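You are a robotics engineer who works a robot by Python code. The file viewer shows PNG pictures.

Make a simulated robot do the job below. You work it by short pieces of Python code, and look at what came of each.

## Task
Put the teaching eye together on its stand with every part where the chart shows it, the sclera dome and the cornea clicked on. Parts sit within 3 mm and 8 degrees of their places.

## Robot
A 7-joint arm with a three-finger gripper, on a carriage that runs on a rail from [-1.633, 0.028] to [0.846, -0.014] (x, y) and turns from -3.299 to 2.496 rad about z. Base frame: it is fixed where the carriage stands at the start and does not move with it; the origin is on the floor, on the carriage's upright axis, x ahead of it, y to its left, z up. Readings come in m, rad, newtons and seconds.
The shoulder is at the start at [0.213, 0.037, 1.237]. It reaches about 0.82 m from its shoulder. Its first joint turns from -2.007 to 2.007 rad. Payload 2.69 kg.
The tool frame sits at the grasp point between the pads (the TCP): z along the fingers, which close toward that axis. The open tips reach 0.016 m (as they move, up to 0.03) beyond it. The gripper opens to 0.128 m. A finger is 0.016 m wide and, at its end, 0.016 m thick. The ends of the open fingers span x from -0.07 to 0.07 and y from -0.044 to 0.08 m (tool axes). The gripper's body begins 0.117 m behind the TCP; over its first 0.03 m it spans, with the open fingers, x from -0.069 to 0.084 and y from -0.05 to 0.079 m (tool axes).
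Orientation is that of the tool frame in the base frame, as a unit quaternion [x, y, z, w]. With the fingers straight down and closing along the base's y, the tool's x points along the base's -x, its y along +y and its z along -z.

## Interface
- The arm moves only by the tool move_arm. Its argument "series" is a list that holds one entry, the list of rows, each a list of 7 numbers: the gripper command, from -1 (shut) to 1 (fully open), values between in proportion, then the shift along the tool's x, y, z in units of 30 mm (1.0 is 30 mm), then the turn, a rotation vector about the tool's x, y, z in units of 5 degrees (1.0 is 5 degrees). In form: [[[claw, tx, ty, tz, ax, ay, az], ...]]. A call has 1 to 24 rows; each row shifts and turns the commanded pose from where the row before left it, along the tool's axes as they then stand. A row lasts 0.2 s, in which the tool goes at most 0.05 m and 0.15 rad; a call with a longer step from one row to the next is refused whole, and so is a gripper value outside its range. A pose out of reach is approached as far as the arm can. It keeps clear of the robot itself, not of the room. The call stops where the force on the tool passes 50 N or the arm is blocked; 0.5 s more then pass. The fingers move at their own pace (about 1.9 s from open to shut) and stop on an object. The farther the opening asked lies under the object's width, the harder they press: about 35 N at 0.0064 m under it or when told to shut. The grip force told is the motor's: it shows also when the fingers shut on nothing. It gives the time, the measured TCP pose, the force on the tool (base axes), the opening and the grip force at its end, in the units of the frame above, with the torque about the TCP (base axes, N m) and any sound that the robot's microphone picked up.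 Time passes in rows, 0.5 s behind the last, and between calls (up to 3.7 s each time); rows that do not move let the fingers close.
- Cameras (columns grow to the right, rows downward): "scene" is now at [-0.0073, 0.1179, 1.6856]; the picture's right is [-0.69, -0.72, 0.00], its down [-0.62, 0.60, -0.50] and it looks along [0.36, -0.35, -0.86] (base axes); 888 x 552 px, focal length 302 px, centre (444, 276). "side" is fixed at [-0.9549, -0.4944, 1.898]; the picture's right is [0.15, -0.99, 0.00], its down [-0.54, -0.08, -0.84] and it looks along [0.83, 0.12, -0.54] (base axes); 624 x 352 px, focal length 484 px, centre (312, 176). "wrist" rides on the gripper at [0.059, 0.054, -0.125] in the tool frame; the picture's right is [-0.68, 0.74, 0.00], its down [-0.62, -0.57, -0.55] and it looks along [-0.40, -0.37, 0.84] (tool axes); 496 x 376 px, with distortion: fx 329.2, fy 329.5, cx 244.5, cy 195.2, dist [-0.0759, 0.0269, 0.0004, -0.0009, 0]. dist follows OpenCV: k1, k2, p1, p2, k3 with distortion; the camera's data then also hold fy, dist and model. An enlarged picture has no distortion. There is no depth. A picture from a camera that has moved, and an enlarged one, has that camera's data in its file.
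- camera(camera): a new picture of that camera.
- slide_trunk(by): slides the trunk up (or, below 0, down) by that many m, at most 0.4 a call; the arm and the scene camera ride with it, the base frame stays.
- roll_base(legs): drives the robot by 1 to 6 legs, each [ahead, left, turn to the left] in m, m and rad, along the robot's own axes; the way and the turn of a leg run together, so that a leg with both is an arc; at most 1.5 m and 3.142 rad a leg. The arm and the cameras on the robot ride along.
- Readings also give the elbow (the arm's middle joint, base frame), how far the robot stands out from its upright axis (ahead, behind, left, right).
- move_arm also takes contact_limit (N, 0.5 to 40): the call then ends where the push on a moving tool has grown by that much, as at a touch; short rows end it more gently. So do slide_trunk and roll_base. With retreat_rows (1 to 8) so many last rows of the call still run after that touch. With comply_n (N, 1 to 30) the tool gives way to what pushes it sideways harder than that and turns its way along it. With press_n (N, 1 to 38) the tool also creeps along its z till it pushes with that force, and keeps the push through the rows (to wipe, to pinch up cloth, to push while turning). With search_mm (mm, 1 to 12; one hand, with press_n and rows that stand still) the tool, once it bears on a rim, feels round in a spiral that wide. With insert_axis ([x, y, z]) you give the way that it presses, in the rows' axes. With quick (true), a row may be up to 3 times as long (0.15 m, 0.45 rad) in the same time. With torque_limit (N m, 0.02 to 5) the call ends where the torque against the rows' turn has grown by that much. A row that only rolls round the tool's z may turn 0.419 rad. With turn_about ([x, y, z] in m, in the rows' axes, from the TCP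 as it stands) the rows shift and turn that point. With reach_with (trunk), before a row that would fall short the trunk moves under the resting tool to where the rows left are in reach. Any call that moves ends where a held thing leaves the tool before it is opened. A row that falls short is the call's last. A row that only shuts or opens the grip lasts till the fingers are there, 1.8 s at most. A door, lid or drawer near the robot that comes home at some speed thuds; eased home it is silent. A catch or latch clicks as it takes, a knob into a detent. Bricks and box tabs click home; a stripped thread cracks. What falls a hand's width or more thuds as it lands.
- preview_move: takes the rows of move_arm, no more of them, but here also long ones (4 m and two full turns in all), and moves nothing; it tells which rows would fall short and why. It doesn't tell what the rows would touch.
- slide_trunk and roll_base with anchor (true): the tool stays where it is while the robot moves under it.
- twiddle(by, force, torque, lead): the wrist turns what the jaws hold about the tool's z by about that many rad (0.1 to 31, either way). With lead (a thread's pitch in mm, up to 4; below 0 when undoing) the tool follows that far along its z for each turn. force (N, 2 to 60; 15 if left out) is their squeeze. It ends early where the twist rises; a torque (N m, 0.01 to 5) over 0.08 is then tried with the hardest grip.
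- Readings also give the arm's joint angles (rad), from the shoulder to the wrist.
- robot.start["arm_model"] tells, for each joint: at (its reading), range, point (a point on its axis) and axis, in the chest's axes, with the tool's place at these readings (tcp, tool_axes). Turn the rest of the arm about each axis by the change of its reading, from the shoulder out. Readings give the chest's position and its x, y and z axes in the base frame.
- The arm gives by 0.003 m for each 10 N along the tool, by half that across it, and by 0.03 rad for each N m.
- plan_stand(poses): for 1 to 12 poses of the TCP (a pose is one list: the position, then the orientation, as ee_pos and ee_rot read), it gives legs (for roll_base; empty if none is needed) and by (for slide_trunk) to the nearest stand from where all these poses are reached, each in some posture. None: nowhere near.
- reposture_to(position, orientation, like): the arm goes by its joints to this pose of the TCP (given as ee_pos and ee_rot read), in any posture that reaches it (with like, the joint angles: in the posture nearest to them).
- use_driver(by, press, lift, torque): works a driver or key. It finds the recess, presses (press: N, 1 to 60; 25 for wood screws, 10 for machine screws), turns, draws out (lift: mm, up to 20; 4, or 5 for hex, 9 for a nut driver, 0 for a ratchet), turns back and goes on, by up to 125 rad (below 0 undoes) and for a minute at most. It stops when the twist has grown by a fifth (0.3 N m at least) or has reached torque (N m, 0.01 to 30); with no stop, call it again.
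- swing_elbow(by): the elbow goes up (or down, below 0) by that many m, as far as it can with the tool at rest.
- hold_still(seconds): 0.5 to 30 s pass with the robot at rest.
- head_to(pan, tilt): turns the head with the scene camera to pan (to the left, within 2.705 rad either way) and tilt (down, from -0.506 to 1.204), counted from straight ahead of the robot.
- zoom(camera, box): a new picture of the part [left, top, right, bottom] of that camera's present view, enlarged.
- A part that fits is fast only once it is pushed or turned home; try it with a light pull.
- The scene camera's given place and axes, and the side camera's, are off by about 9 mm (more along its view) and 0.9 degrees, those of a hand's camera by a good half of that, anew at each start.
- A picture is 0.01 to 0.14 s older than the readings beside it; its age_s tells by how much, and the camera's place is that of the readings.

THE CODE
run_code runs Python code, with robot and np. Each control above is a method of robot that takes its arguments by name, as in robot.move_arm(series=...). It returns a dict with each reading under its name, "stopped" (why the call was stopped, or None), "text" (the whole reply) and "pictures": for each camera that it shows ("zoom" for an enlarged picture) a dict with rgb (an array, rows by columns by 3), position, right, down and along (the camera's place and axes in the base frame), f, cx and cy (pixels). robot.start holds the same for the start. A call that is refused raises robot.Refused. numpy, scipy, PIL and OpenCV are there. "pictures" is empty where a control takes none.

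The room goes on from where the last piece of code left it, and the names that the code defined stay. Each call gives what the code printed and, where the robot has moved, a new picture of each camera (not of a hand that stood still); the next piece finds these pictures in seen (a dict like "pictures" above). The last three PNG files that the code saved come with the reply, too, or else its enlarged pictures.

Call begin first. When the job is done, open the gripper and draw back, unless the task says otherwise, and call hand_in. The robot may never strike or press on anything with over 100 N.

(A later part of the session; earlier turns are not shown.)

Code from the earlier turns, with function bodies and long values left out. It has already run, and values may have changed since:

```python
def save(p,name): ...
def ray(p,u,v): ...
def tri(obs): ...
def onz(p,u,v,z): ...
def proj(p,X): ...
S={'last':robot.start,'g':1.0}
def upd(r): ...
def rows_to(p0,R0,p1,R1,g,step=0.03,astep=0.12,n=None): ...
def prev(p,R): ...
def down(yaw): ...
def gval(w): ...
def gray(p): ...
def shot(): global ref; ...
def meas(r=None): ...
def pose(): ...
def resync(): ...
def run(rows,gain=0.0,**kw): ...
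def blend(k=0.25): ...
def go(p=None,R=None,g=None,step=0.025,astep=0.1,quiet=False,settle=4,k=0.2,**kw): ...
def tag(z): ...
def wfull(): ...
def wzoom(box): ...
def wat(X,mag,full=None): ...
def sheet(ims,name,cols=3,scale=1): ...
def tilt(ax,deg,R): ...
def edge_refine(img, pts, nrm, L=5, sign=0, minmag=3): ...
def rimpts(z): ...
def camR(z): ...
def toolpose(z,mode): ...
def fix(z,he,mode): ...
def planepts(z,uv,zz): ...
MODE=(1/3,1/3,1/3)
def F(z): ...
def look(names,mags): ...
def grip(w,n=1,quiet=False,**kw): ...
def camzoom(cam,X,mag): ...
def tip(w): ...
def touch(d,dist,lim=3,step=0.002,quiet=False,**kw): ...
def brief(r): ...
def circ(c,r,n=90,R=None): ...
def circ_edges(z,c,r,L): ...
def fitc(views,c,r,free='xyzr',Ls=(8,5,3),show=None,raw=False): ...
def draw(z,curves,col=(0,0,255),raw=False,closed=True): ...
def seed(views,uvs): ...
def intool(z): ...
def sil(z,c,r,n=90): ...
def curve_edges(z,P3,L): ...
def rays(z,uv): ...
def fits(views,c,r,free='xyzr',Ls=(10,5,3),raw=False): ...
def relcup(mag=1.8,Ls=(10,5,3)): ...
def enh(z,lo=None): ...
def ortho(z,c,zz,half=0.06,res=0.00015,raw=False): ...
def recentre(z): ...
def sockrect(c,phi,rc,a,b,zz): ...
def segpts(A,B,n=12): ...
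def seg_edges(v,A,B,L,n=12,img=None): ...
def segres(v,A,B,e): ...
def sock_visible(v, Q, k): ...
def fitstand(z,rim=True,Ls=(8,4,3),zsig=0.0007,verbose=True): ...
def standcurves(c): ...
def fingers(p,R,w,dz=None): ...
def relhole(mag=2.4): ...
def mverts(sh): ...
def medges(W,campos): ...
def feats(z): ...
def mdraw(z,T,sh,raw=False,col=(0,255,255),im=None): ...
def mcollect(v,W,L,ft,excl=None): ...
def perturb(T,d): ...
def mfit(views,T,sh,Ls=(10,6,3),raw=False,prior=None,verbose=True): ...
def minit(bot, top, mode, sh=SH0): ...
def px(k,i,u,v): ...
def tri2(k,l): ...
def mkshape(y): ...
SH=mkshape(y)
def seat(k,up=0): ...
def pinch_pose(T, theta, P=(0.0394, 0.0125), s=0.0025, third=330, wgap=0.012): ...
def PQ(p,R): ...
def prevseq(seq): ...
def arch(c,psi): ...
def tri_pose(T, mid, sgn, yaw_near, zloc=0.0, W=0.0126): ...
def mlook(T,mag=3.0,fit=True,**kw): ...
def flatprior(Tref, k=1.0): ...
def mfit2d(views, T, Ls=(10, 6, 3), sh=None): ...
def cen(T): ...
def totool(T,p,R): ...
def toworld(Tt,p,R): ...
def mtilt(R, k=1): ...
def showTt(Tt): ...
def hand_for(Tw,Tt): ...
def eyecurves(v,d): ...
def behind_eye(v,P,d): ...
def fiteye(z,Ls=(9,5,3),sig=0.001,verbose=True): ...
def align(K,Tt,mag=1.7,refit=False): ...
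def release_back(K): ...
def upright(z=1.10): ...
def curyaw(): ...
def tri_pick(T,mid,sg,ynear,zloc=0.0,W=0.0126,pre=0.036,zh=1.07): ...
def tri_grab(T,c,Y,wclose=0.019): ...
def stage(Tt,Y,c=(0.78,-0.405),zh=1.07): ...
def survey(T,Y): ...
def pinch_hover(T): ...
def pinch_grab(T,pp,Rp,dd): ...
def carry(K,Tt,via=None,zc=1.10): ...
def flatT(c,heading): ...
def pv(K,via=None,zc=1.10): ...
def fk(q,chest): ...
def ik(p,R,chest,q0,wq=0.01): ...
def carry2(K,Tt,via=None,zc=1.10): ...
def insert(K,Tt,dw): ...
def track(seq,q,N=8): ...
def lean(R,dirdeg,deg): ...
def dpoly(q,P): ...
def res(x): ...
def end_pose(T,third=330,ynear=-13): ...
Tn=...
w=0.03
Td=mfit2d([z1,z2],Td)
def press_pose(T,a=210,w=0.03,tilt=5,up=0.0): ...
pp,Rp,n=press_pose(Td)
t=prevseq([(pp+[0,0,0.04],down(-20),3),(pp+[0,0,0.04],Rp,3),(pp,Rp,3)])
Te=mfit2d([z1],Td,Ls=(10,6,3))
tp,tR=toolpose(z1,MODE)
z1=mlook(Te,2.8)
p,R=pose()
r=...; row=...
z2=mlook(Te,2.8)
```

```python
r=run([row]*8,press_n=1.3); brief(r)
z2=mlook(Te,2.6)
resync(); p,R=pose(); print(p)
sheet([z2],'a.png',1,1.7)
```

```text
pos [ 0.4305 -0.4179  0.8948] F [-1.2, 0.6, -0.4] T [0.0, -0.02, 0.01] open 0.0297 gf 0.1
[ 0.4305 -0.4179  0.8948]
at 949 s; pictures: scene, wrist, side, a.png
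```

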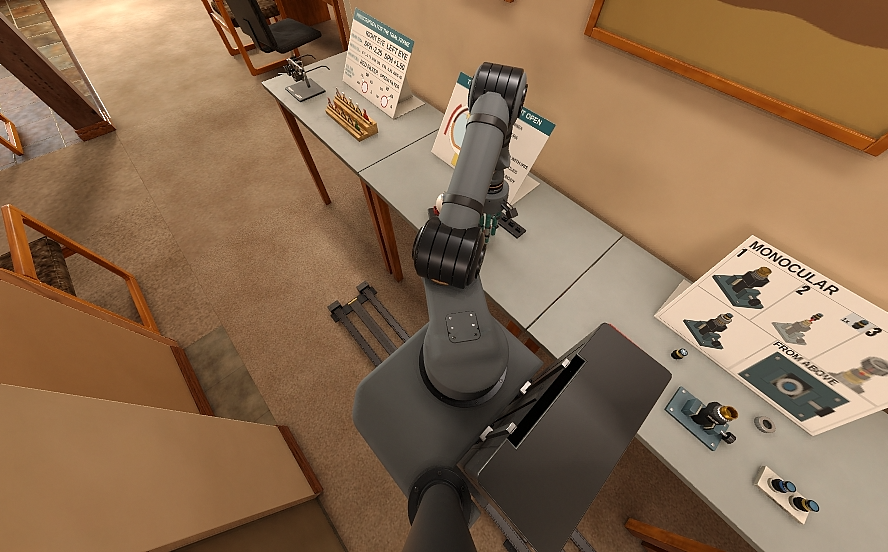

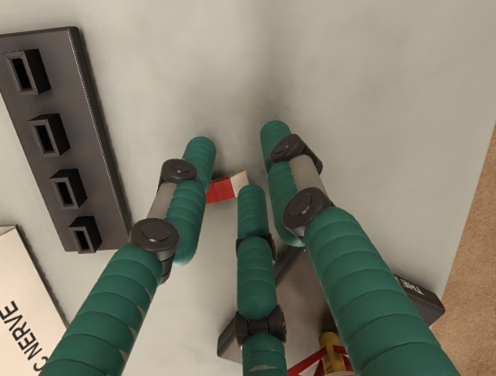

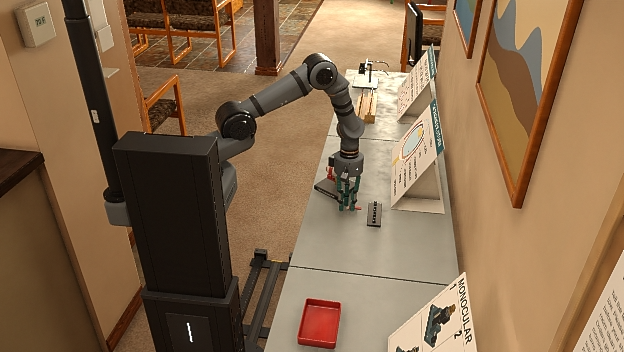

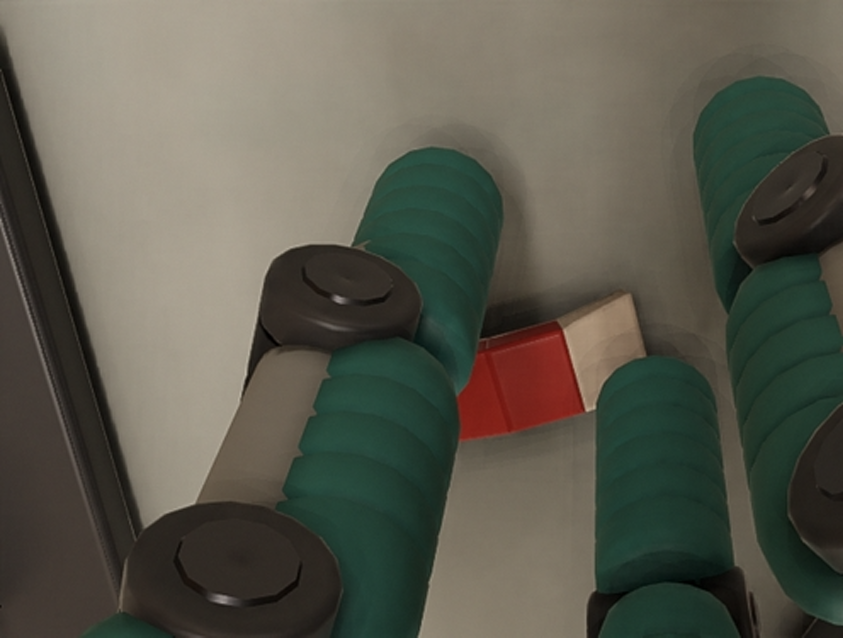

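```python
go(p+[0,0,0.045],R,step=0.008,quiet=True)
grip(0.08,2,quiet=True)
T=flatT(np.array([0.452,-0.443]),108)
go([0.445,-0.443,0.945],down(0),quiet=True)
z1=mlook(T,3.0); T=mfit2d([z1],T,Ls=(24,16,10,6,3))
sheet([z1['rgb'],mdraw(z1,T,SH)],'a.png',2,1.7)
for mid in (90,210,330):
    for sg in (1,-1): print(mid,sg,tri_pose(T,mid,sg,-60))
```

```text
muscle [ 0.4516 -0.4441  0.8541] heading 98.1 n 119 med 0.12
90 1 (array([ 0.4473, -0.4472]), np.float64(-81.90028274201566))
90 -1 (array([ 0.4567, -0.4459]), np.float64(98.09971725798437))
210 1 (array([ 0.4473, -0.4472]), np.float64(38.099717257984366))
210 -1 (array([ 0.4567, -0.4459]), np.float64(-141.90028274201563))
330 1 (array([ 0.4473, -0.4472]), np.float64(-201.90028274201563))
330 -1 (array([ 0.4567, -0.4459]), np.float64(-21.900282742015634))
at 955 s; pictures: scene, wrist, side, a.png
```

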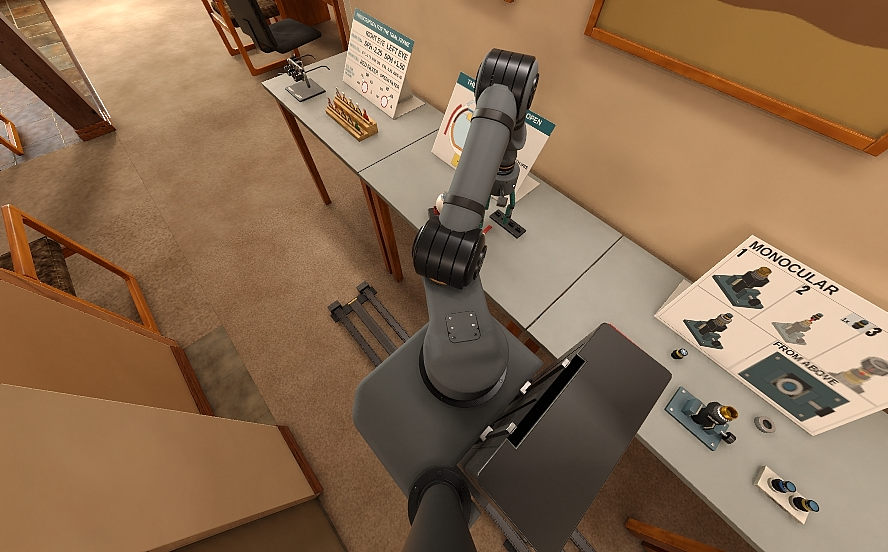

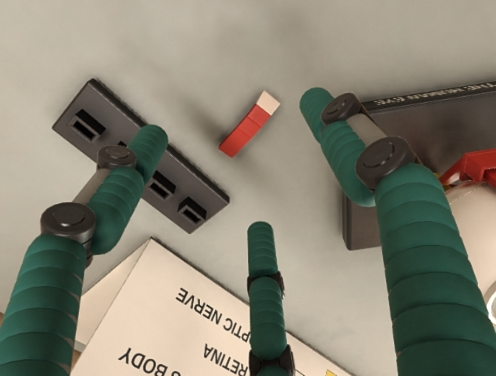

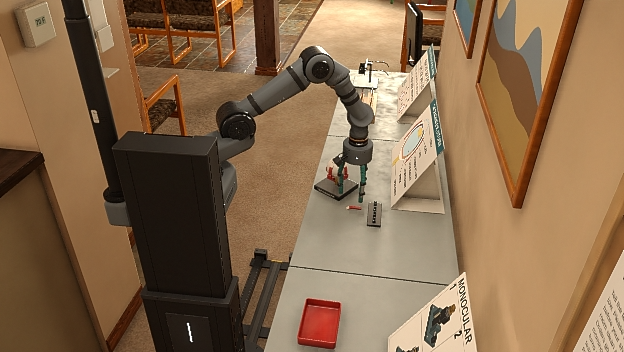

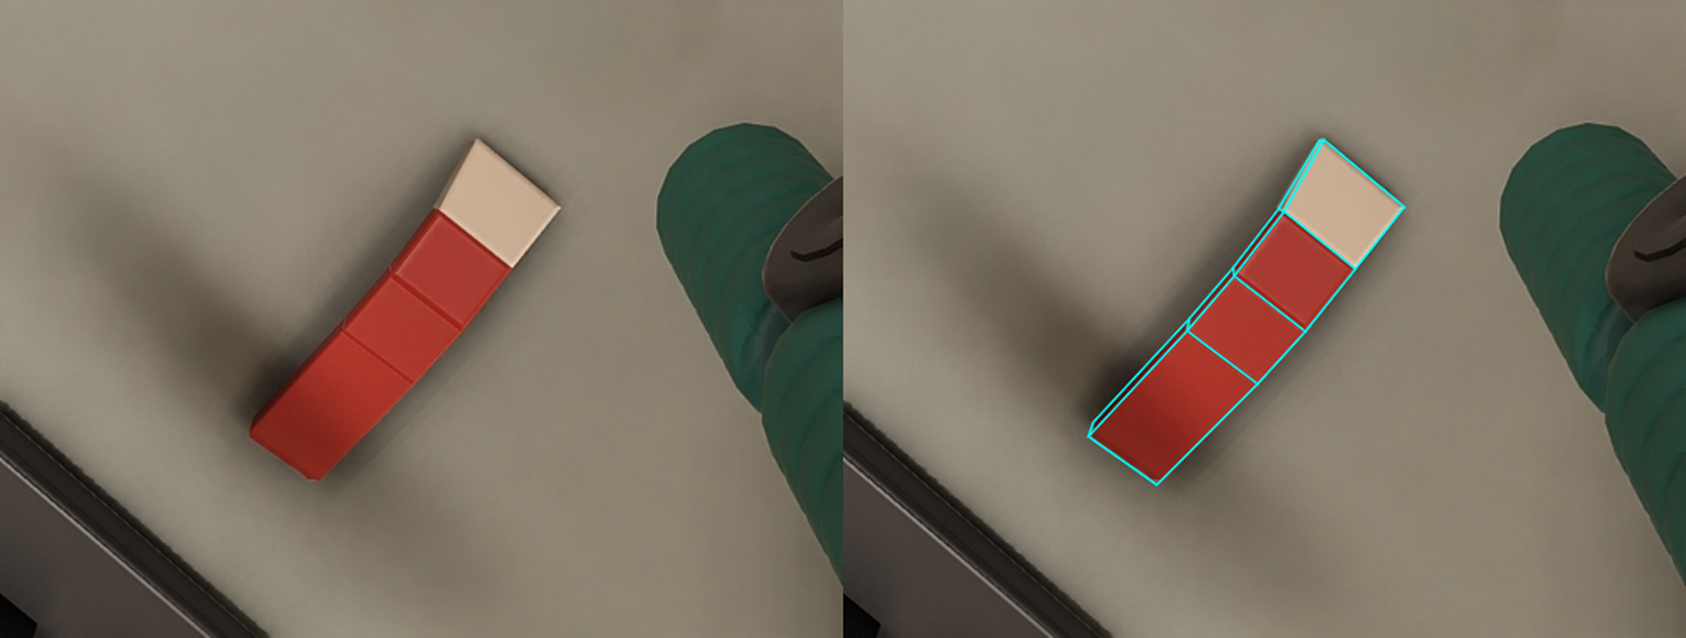

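```python
T,c,Y,ims=tri_pick(T,330,-1,-22,zh=0.96)
sheet(ims,'a.png',2,1.7)
```

```text
[ 0.4567 -0.4459] -21.900282742015634
every row is in reach
muscle [ 0.4523 -0.4444  0.8541] heading 98.2 n 125 med 0.18
muscle [ 0.4528 -0.4436  0.8541] heading 98.3 n 129 med 0.12
offset [0.5741 1.2096] -21.67559333015572
at 963 s; pictures: scene, wrist, side, a.png
```

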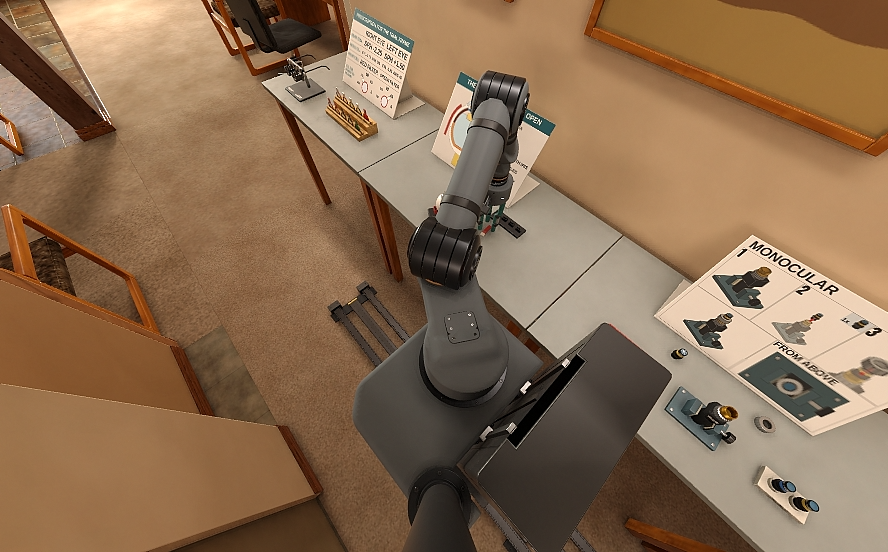

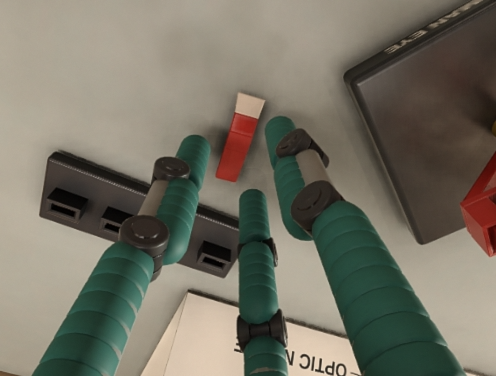

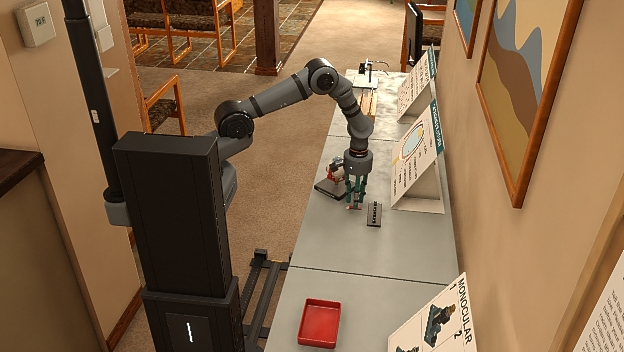

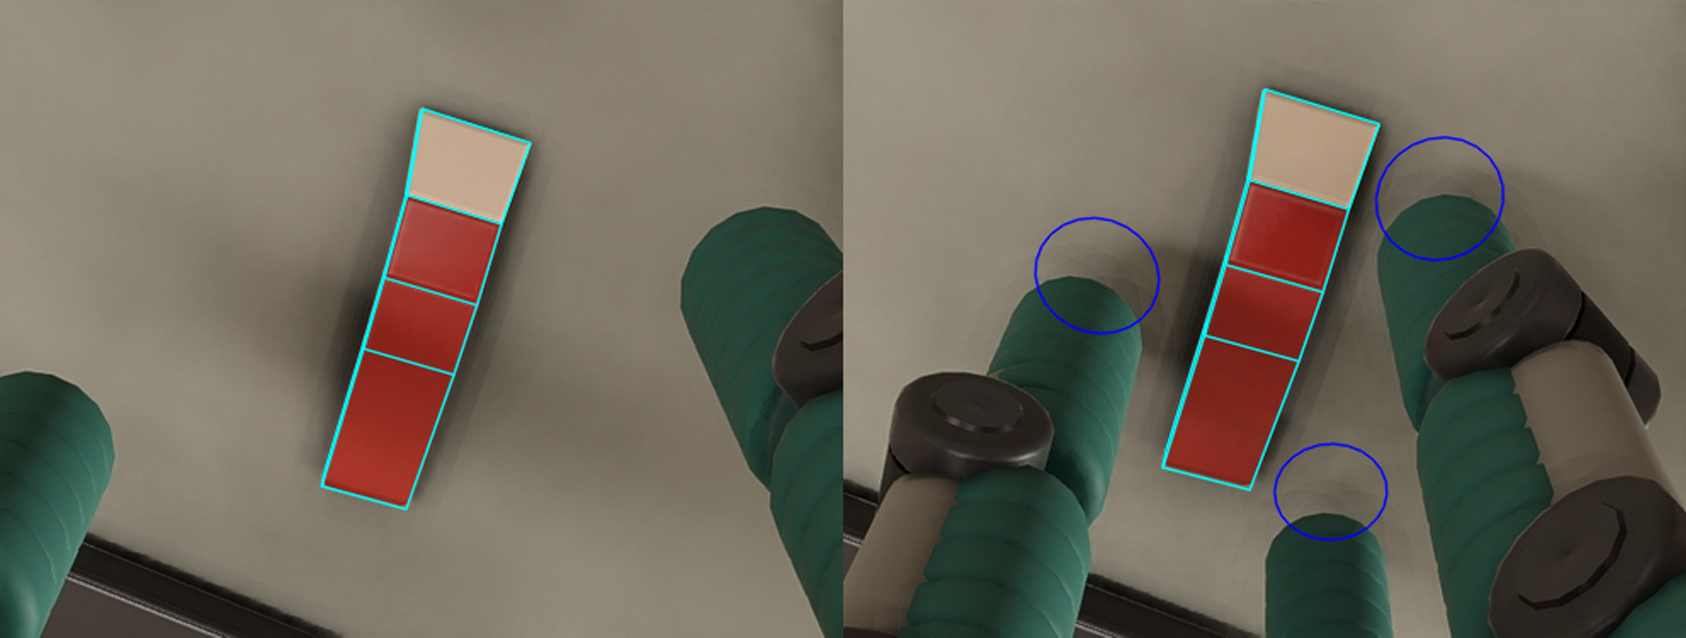

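```python
Tt,z=tri_grab(T,c,Y)
print(prevseq([([0.36,-0.42,0.95],down(-60),3),([0.28,-0.39,0.95],down(-160),4),([0.28,-0.39,0.88],down(-160),3)]))
sheet([z['rgb'],mdraw(intool(z),Tt,SH,raw=True)],'a.png',2,1.7)
```

```text
pos [ 0.4574 -0.4465  0.8792] F [-0.5, -0.4, -0.2] T [0.0, -0.03, -0.04] open 0.036 gf 0.1 | stopped in row 9: the force on the tool changed by as much as was asked; the commanded pose now lies on the row's line, as far along as the tool got
pos [ 0.4576 -0.4466  0.8792] F [0.2, -0.5, 0.1] T [0.0, 0.04, 0.0] open 0.0215 gf 12.7 | mean force: [-0.02, 0.16, 0.01]
err mm [-1.8 -1.5  0.4] deg [-0.09  0.13 -0.1 ] pos [ 0.4557 -0.4473  0.9004] F [0.0, -0.7, -0.1] T [0.0, 0.01, 0.01] open 0.0215 gf 12.8 | mean force: [-0.1, -0.1, 0.26]
every row is in reach
at 973 s; pictures: scene, wrist, side, a.png
```

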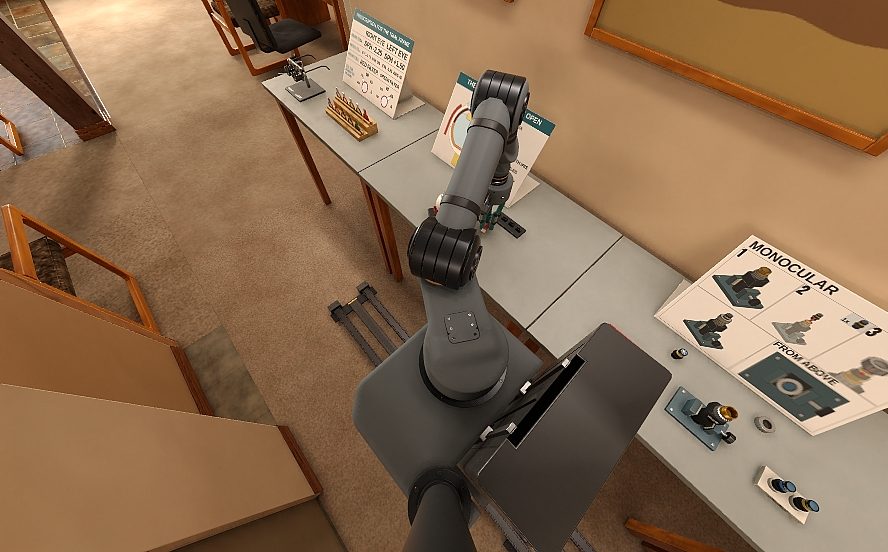

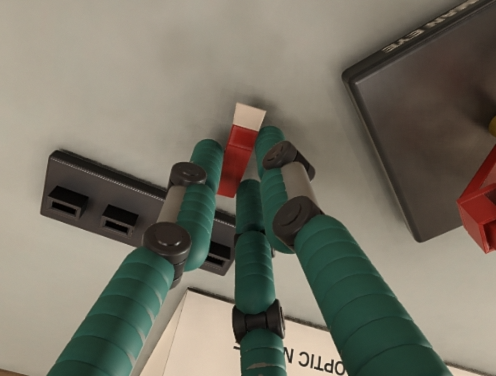

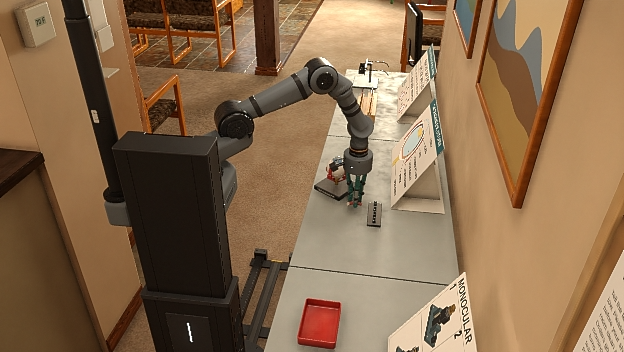

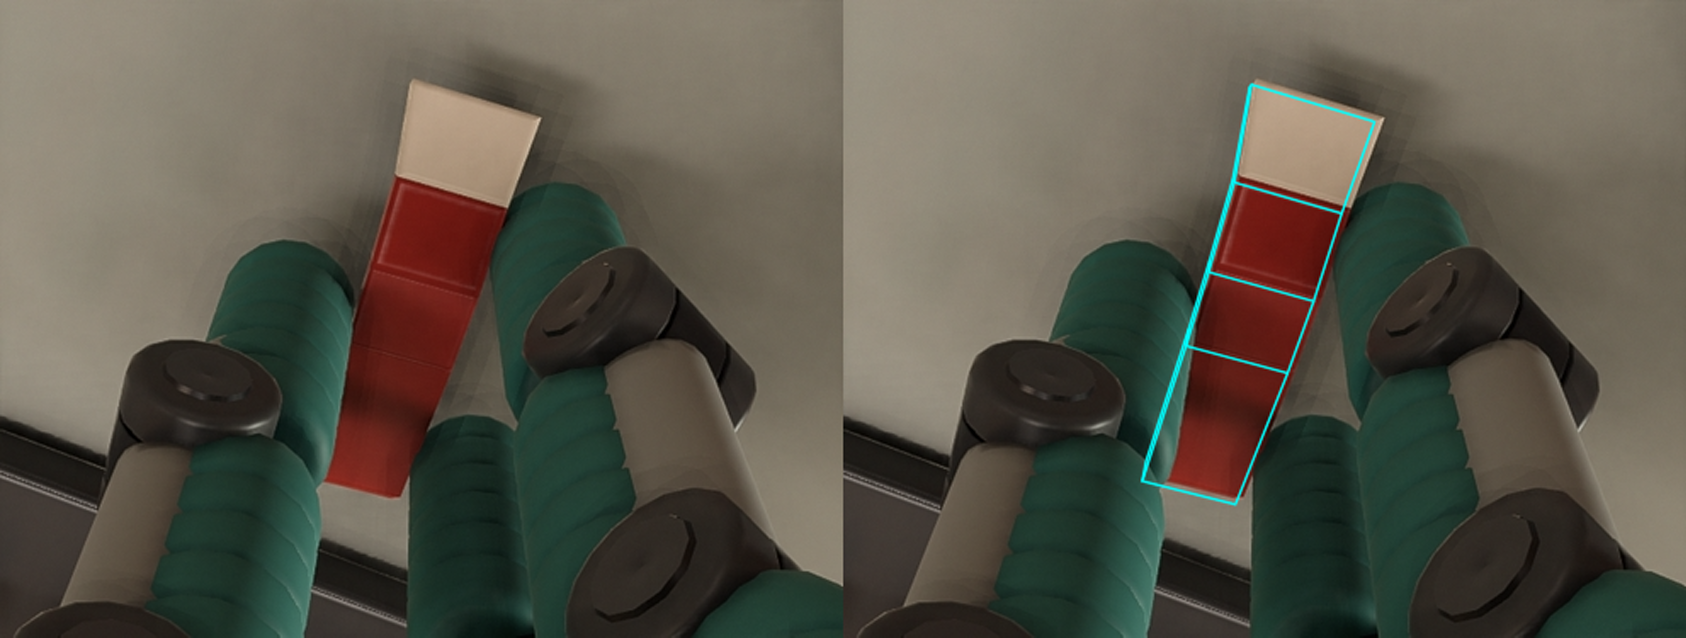

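```python
p,R=pose(); go([p[0],p[1],0.95],R,step=0.015,quiet=True)
go([0.36,-0.42,0.95],down(-50),quiet=True)
T,ims=stage(Tt,-160,c=(0.28,-0.39),zh=0.95)
pp,Rp,dd,im=pinch_hover(T)
sheet(ims+[im],'a.png',3,1.3)
```

```text
err mm [ 1.4 -3.   1.7] deg [-0.23 -0.04  0.28] pos [ 0.2814 -0.393   0.8917] F [-0.3, -0.7, -0.1] T [-0.02, 0.01, 0.02] open 0.0215 gf 12.7 | mean force: [-0.12, 0.06, -0.18]
pos [ 0.2814 -0.391   0.8794] F [-0.1, 0.5, -0.8] T [0.0, -0.01, -0.04] open 0.0215 gf 12.4 | stopped in row 13: the force on the tool changed by as much as was asked; the commanded pose now lies on the row's line, as far along as the tool got
muscle [ 0.2858 -0.3883  0.8541] heading -39.9 n 132 med 0.16
muscle [ 0.286  -0.3882  0.8541] heading -39.9 n 226 med 0.11
every row is in reach
err mm [-0.2 -0.1  0.1] deg [ 0.07 -0.16 -0.3 ] pos [ 0.3015 -0.4014  0.896 ] F [0.6, -0.1, 0.0] T [0.0, -0.04, -0.01] open 0.0225 gf 0.0 | mean force: [0.08, 0.13, -0.29]
muscle [ 0.2857 -0.3879  0.8541] heading -39.5 n 54 med 0.06
offset [ -0.057    0.8369 -13.3964]
at 1006 s; pictures: scene, wrist, side, a.png
```

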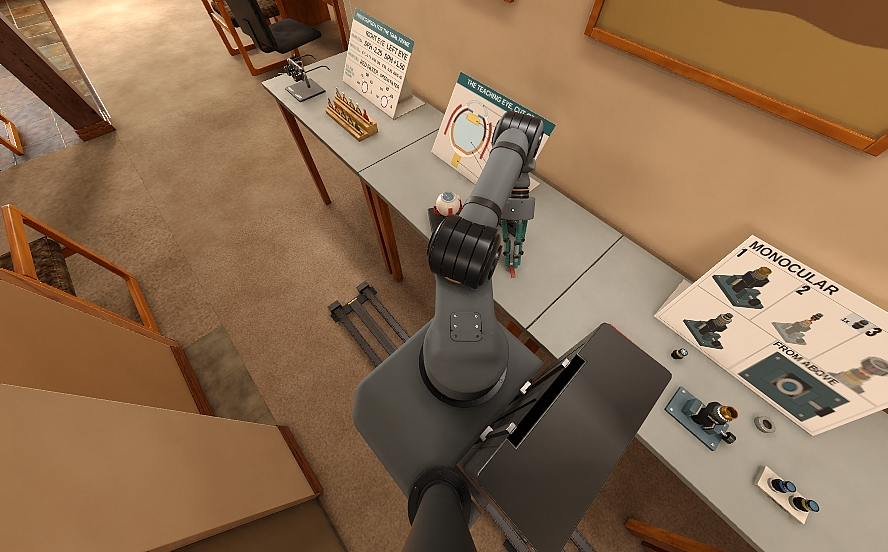

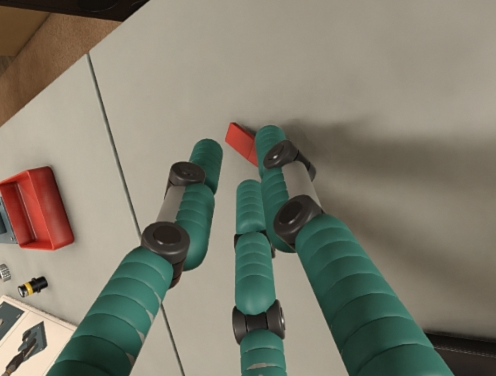

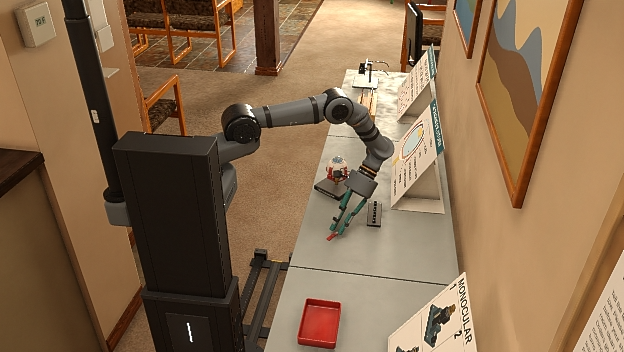

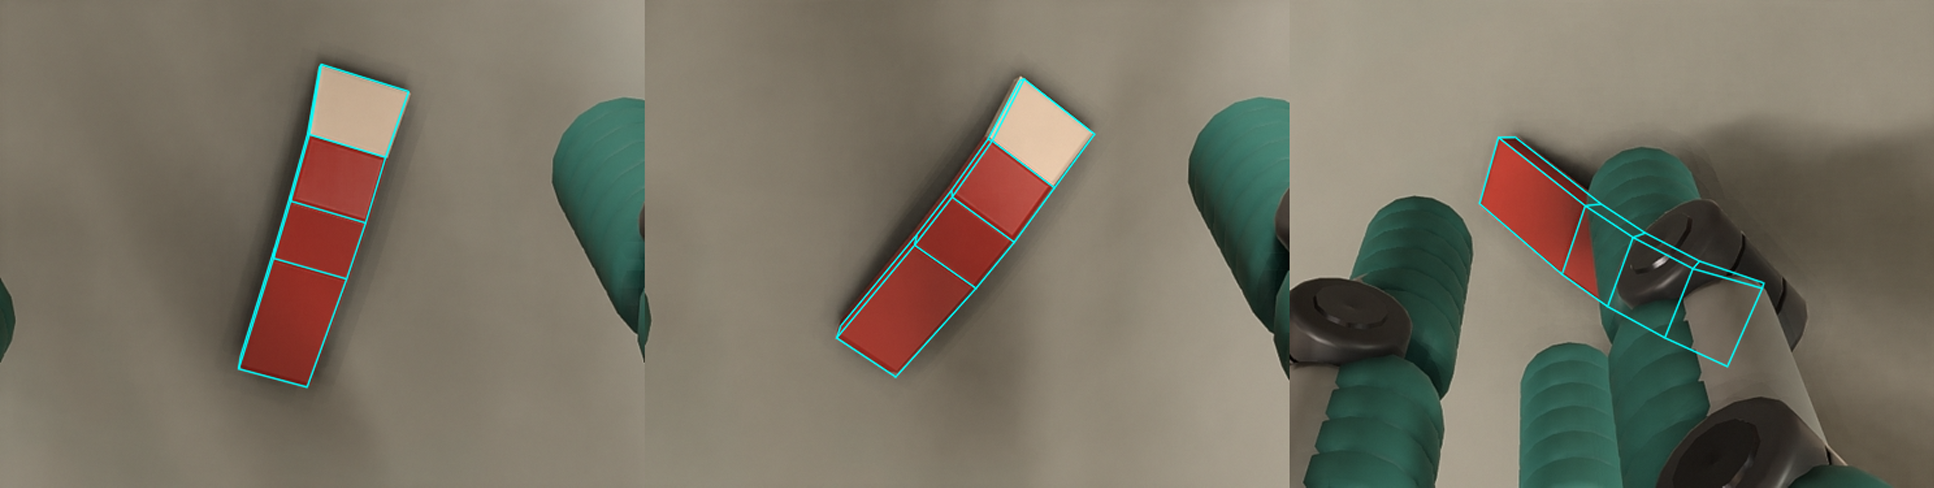

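```python
Tt,ims=pinch_grab(T,pp,Rp,dd)
sheet(ims,'a.png',2,1.7)
```

```text
pos [ 0.3034 -0.4014  0.8836] F [0.1, 0.0, 0.6] T [0.02, 0.02, 0.01] open 0.0225 gf 0.0 | stopped in row 9: the force on the tool changed by as much as was asked; the commanded pose now lies on the row's line, as far along as the tool got
pos [ 0.3031 -0.4016  0.8828] F [-0.9, 0.1, -1.0] T [0.02, 0.04, 0.04] open 0.0186 gf 0.0 | stopped in row 5: the force on the tool changed by as much as was asked; the commanded pose now lies on the row's line, as far along as the tool got
pos [ 0.3017 -0.4027  0.8833] F [0.1, 0.0, -0.5] T [0.01, -0.01, -0.01] open 0.0174 gf 16.2 | mean force: [-0.17, -0.01, 0.06]
muscle [ 0.2855 -0.3876  0.8541] heading -40.2 n 48 med 0.06
pinch fwd -7.6 lat 0.1 z 27.8; foot fwd 17.1 lat 0.4 z 55.4; theta 51.9 et [ 0.007 -1.     0.003]
err mm [-1.8 -2.1 -0.2] deg [ 0.04 -0.13  0.25] pos [ 0.3    -0.4027  0.9026] F [-0.4, 0.6, -0.5] T [0.0, 0.0, -0.01] open 0.0174 gf 16.3 | mean force: [-0.15, -0.04, 0.11]
at 1017 s; pictures: scene, wrist, side, a.png
```

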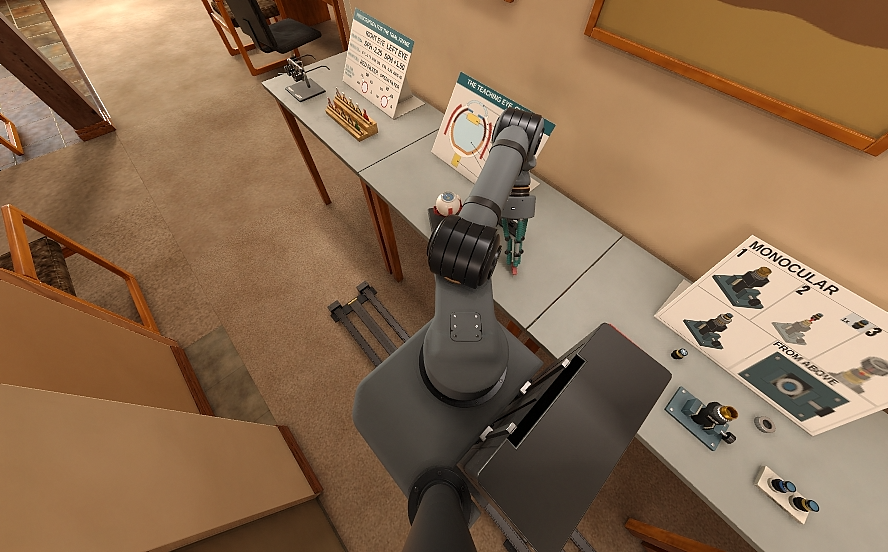

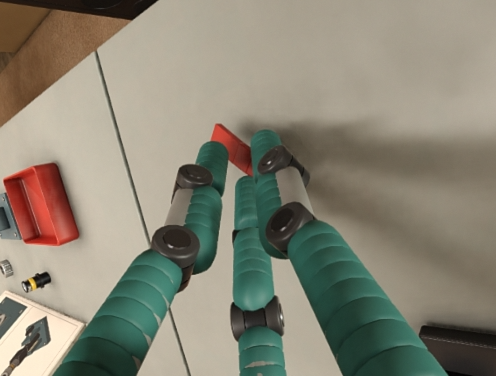

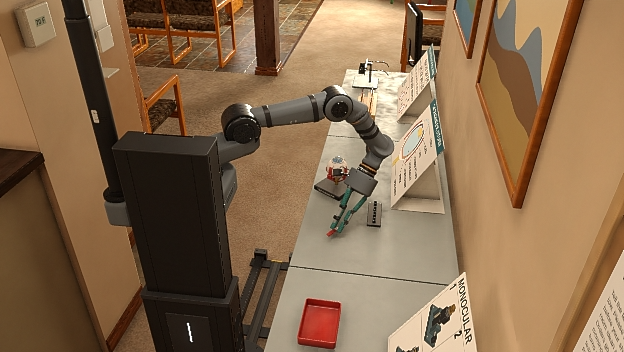

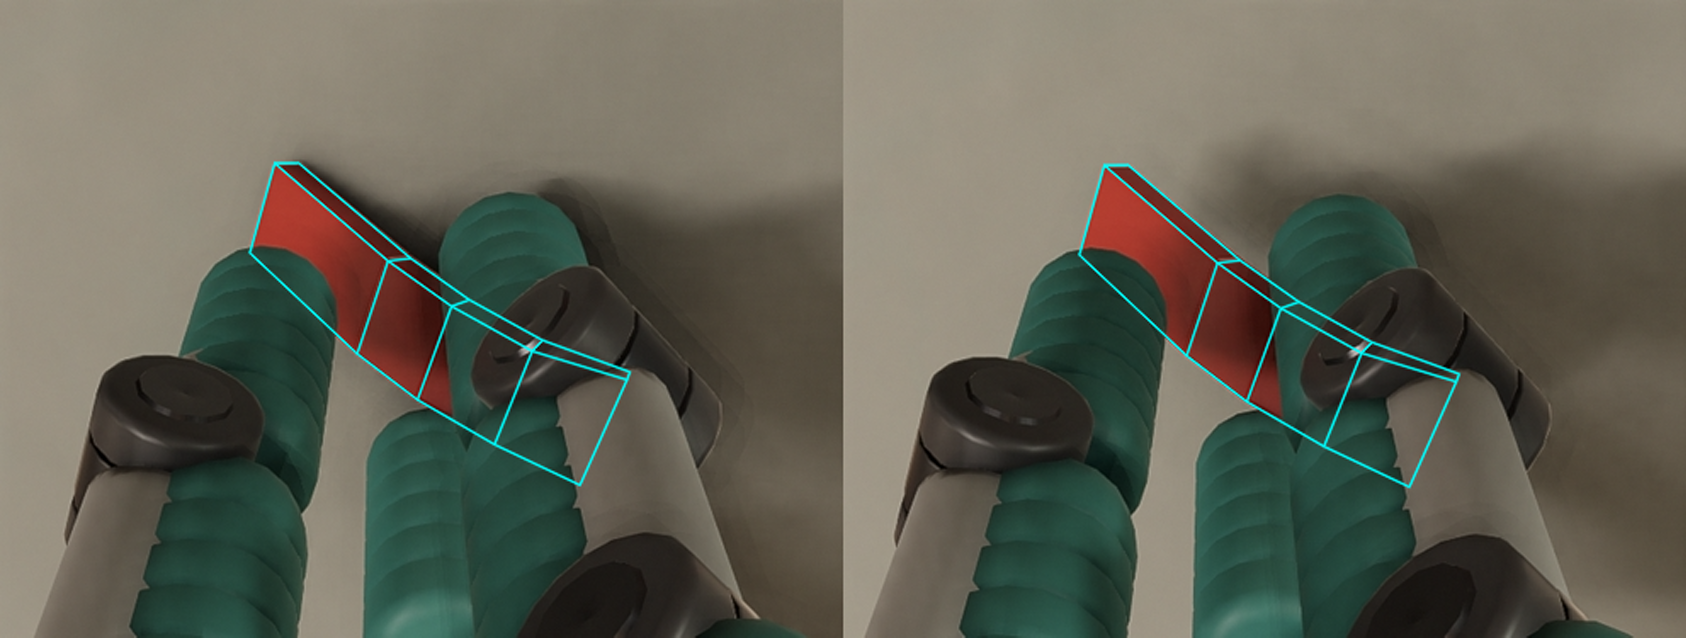

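```python
upright(1.08)
K=0
print(pv(K,-110))
r=robot.hold_still(seconds=0.5); chest=np.array(r['chest position']); q0=np.array(r['joint angles']); print(q0,r['gripper_force'])
ph,Rh=hand_for(seat(K,0.034),Tt); p,R=pose(); print(ph,Rh.apply([0,0,1]))
o,wv,mq=track([(np.r_[(p[:2]+ph[:2])/2,1.1],down(-110)),(np.r_[ph[:2],1.1],mtilt(Rh)),(np.r_[ph[:2],1.1],Rh),(ph,Rh),(ph-[0,0,0.034],Rh)],q0,6); print(np.round(o,2),wv,mq)
```

```text
every row is in reach
[ 0.639  0.843  0.347  2.073 -0.232  0.838 -0.456] 16.3
[ 0.6031 -0.3155  1.0087] [-0.3393 -0.5148 -0.7873]
[[ 0.32  0.78  0.41  1.87 -0.27  1.    0.56]
 [ 0.14  0.63  0.65  1.44 -0.34  1.24  1.55]
 [-0.13  0.57  0.81  1.4  -1.12  1.38  2.21]
 [-0.16  0.61  1.01  1.4  -1.13  1.18  2.43]
 [-0.16  0.62  1.09  1.38 -1.15  1.13  2.5 ]] 2.0605700898521303e-05 0.1745655687154114
at 1023 s; pictures: scene, wrist, side
```

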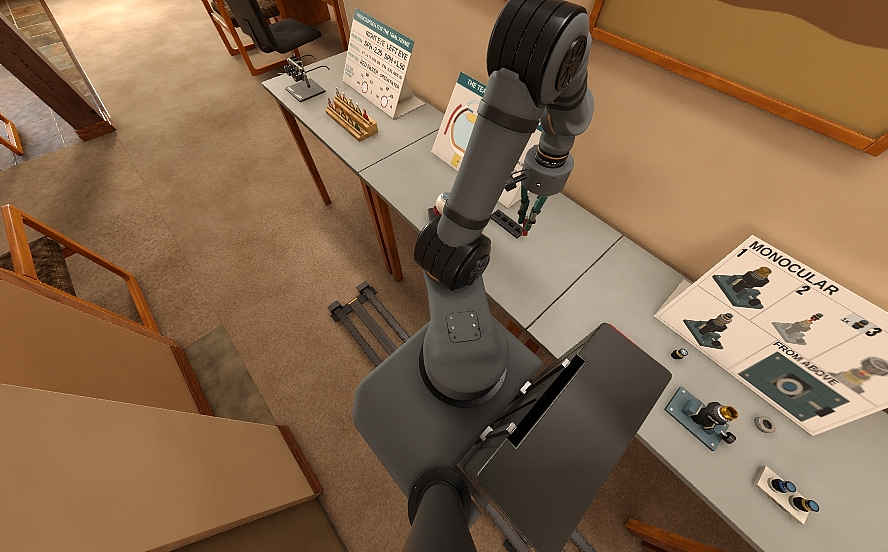

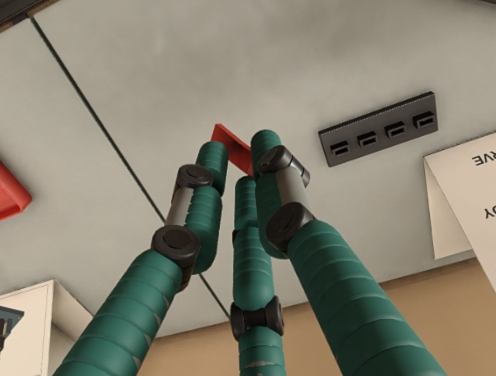

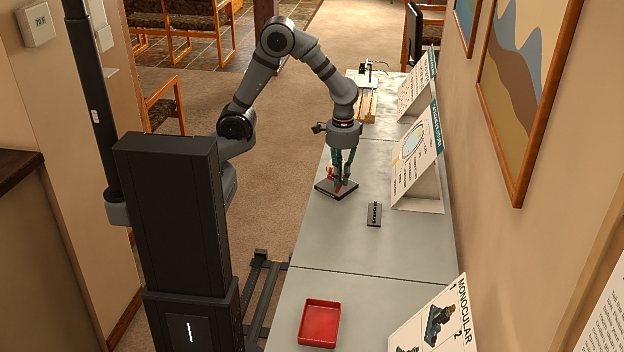

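```python
carry2(K,Tt,-110)
z,im,dw,e=align(K,Tt)
sheet([z['rgb'],im],'a.png',2,1.8)
```

```text
err mm [ 2.1 -0.7  1.1] deg [ 0.2  -0.18 -0.1 ] pos [ 0.6052 -0.3162  1.0098] F [-1.0, 0.8, 0.6] T [-0.04, 0.0, 0.01] open 0.0174 gf 16.5 | mean force: [-0.02, 0.33, -0.13]
[-0.136, 0.609, 1.009, 1.388, -1.126, 1.194, 2.412]
eye shift mm [ 0.1  0.1 -0.1] sphere pts 48 sock [(0, 1, 14), (3, 3, 6)] med 0.14
foot vs socket mouth: radial 0.4 tang -1.3 up 22.0 mm; turn [-0.  -0.2 -0.1]
at 1038 s; pictures: scene, wrist, side, a.png
```

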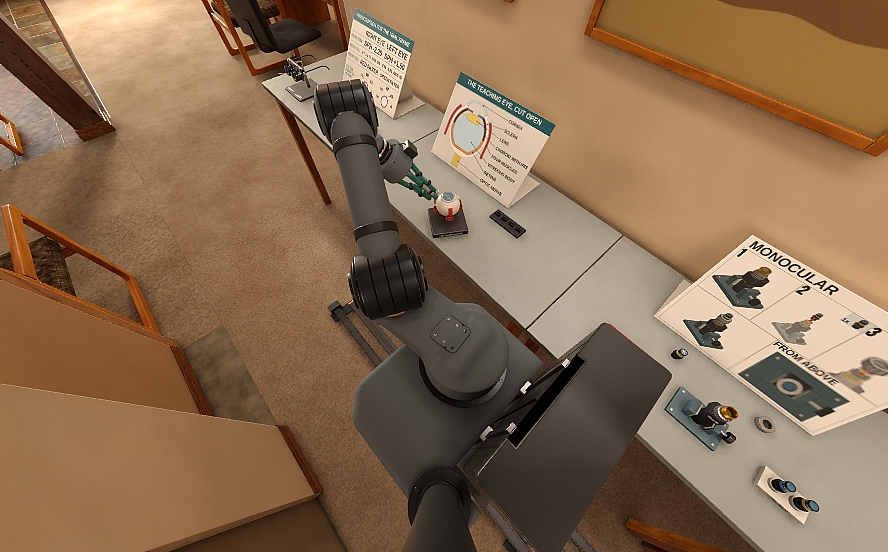

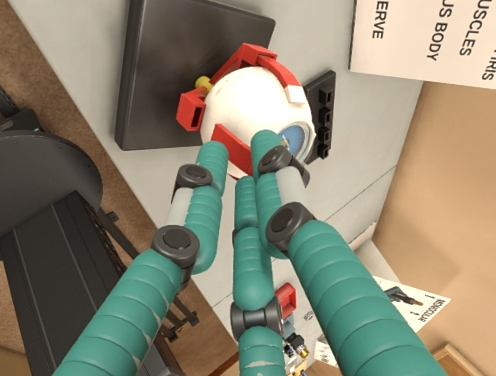

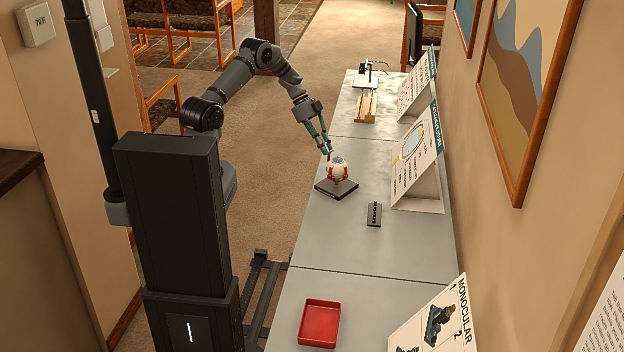

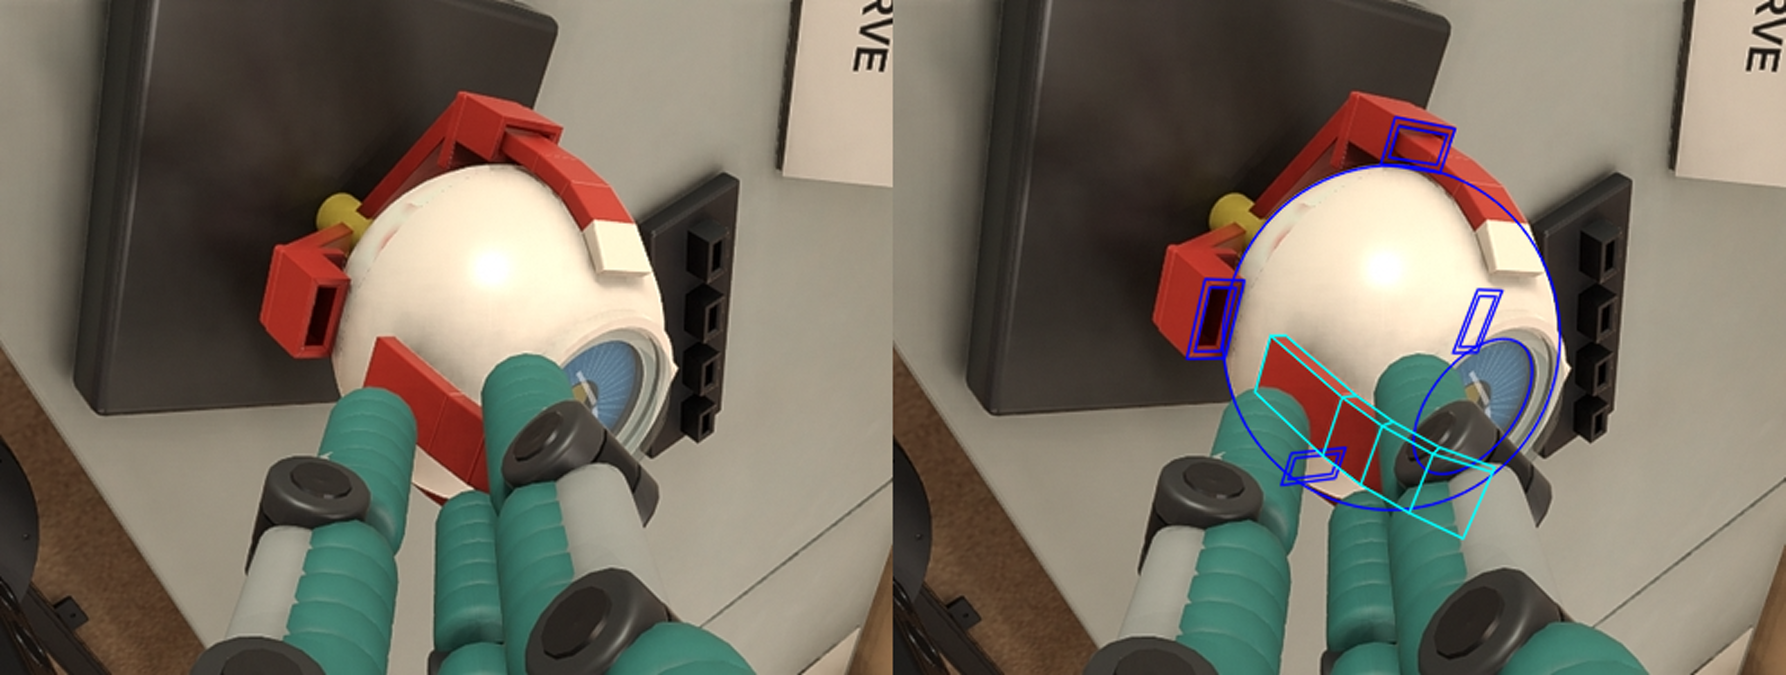

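```python
ims,dw,e=insert(K,Tt,dw)
sheet(ims,'a.png',3,1.3)
```

```text
eye shift mm [ 0.3 -0.1 -0. ] sphere pts 32 sock [(0, 1, 14), (3, 3, 7)] med 0.06
foot vs socket mouth: radial -0.6 tang -0.3 up 11.6 mm; turn [-0.  -0.2 -0.1]
eye shift mm [-0.  -0.3  0.1] sphere pts 32 sock [(3, 3, 6)] med 0.06
foot vs socket mouth: radial 0.1 tang 0.9 up 4.3 mm; turn [ 0.  -0.2 -0.1]
eye shift mm [ 0.3 -0.3 -0.2] sphere pts 34 sock [(3, 3, 6)] med 0.07
foot vs socket mouth: radial 0.7 tang 0.8 up 3.9 mm; turn [-0.  -0.2 -0.1]
eye shift mm [ 0.6 -0.2 -0.6] sphere pts 35 sock [(3, 3, 6)] med 0.07
foot vs socket mouth: radial -0.5 tang -0.0 up 4.0 mm; turn [-0.  -0.2 -0.1]
pos [ 0.602  -0.315   0.9758] F [0.4, -0.2, 0.5] T [0.02, -0.01, -0.02] open 0.0174 gf 16.7
eye shift mm [ 0.1  0.2 -0.2] sphere pts 32 sock [(3, 3, 6)] med 0.06
foot vs socket mouth: radial -0.7 tang 0.5 up -11.1 mm; turn [ 0.   0.1 -0.1]
at 1049 s; pictures: scene, wrist, side, a.png
```

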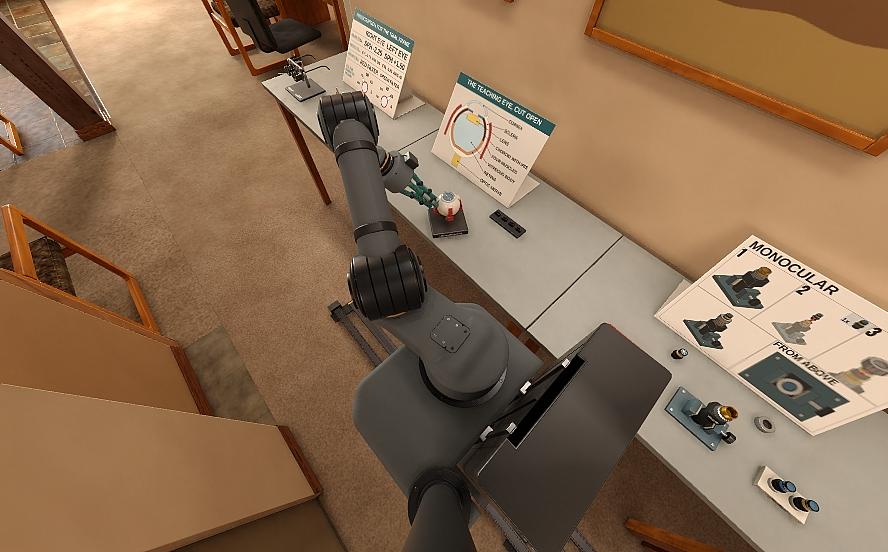

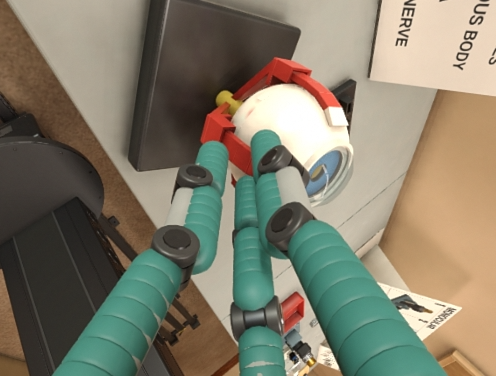

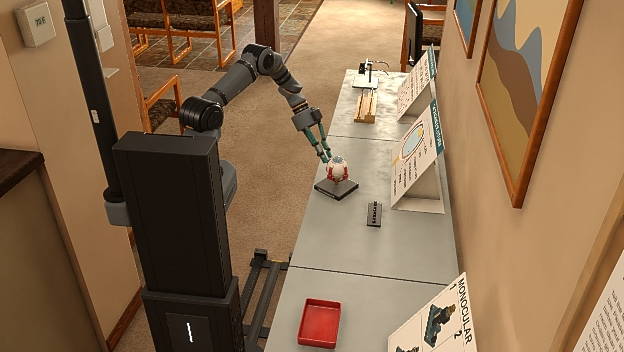

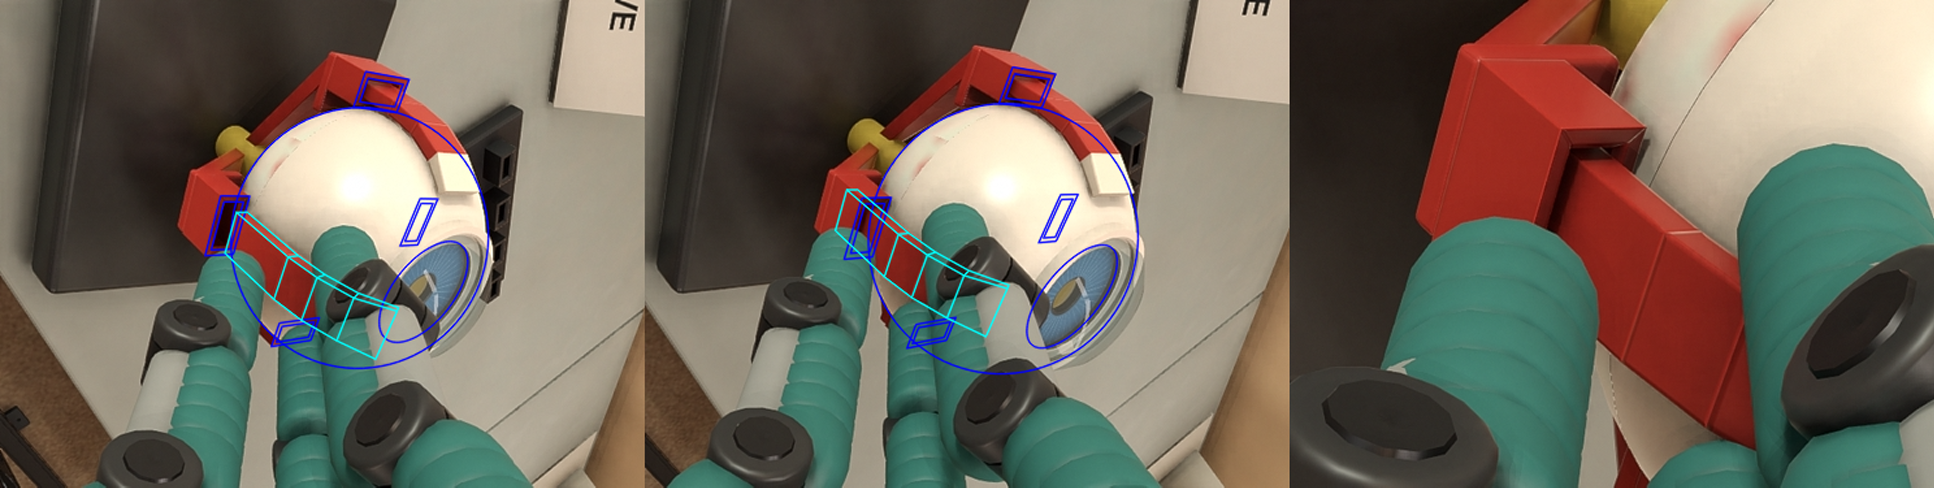

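```python
za,zb,T0=release_back(K)
sheet([za['rgb'],zb['rgb'],mdraw(zb,T0,SH)],'a.png',3,1.3)
```

```text
pos [ 0.602  -0.315   0.9757] F [0.4, 0.2, -0.3] T [0.02, 0.01, -0.03] open 0.0216 gf 0.0 | mean force: [0.28, -0.08, 0.11]
eye shift mm [-0.3 -0.2  0. ] sphere pts 66 sock [(0, 1, 11), (3, 3, 7)] med 0.1
at 1057 s; pictures: scene, wrist, side, a.png
```

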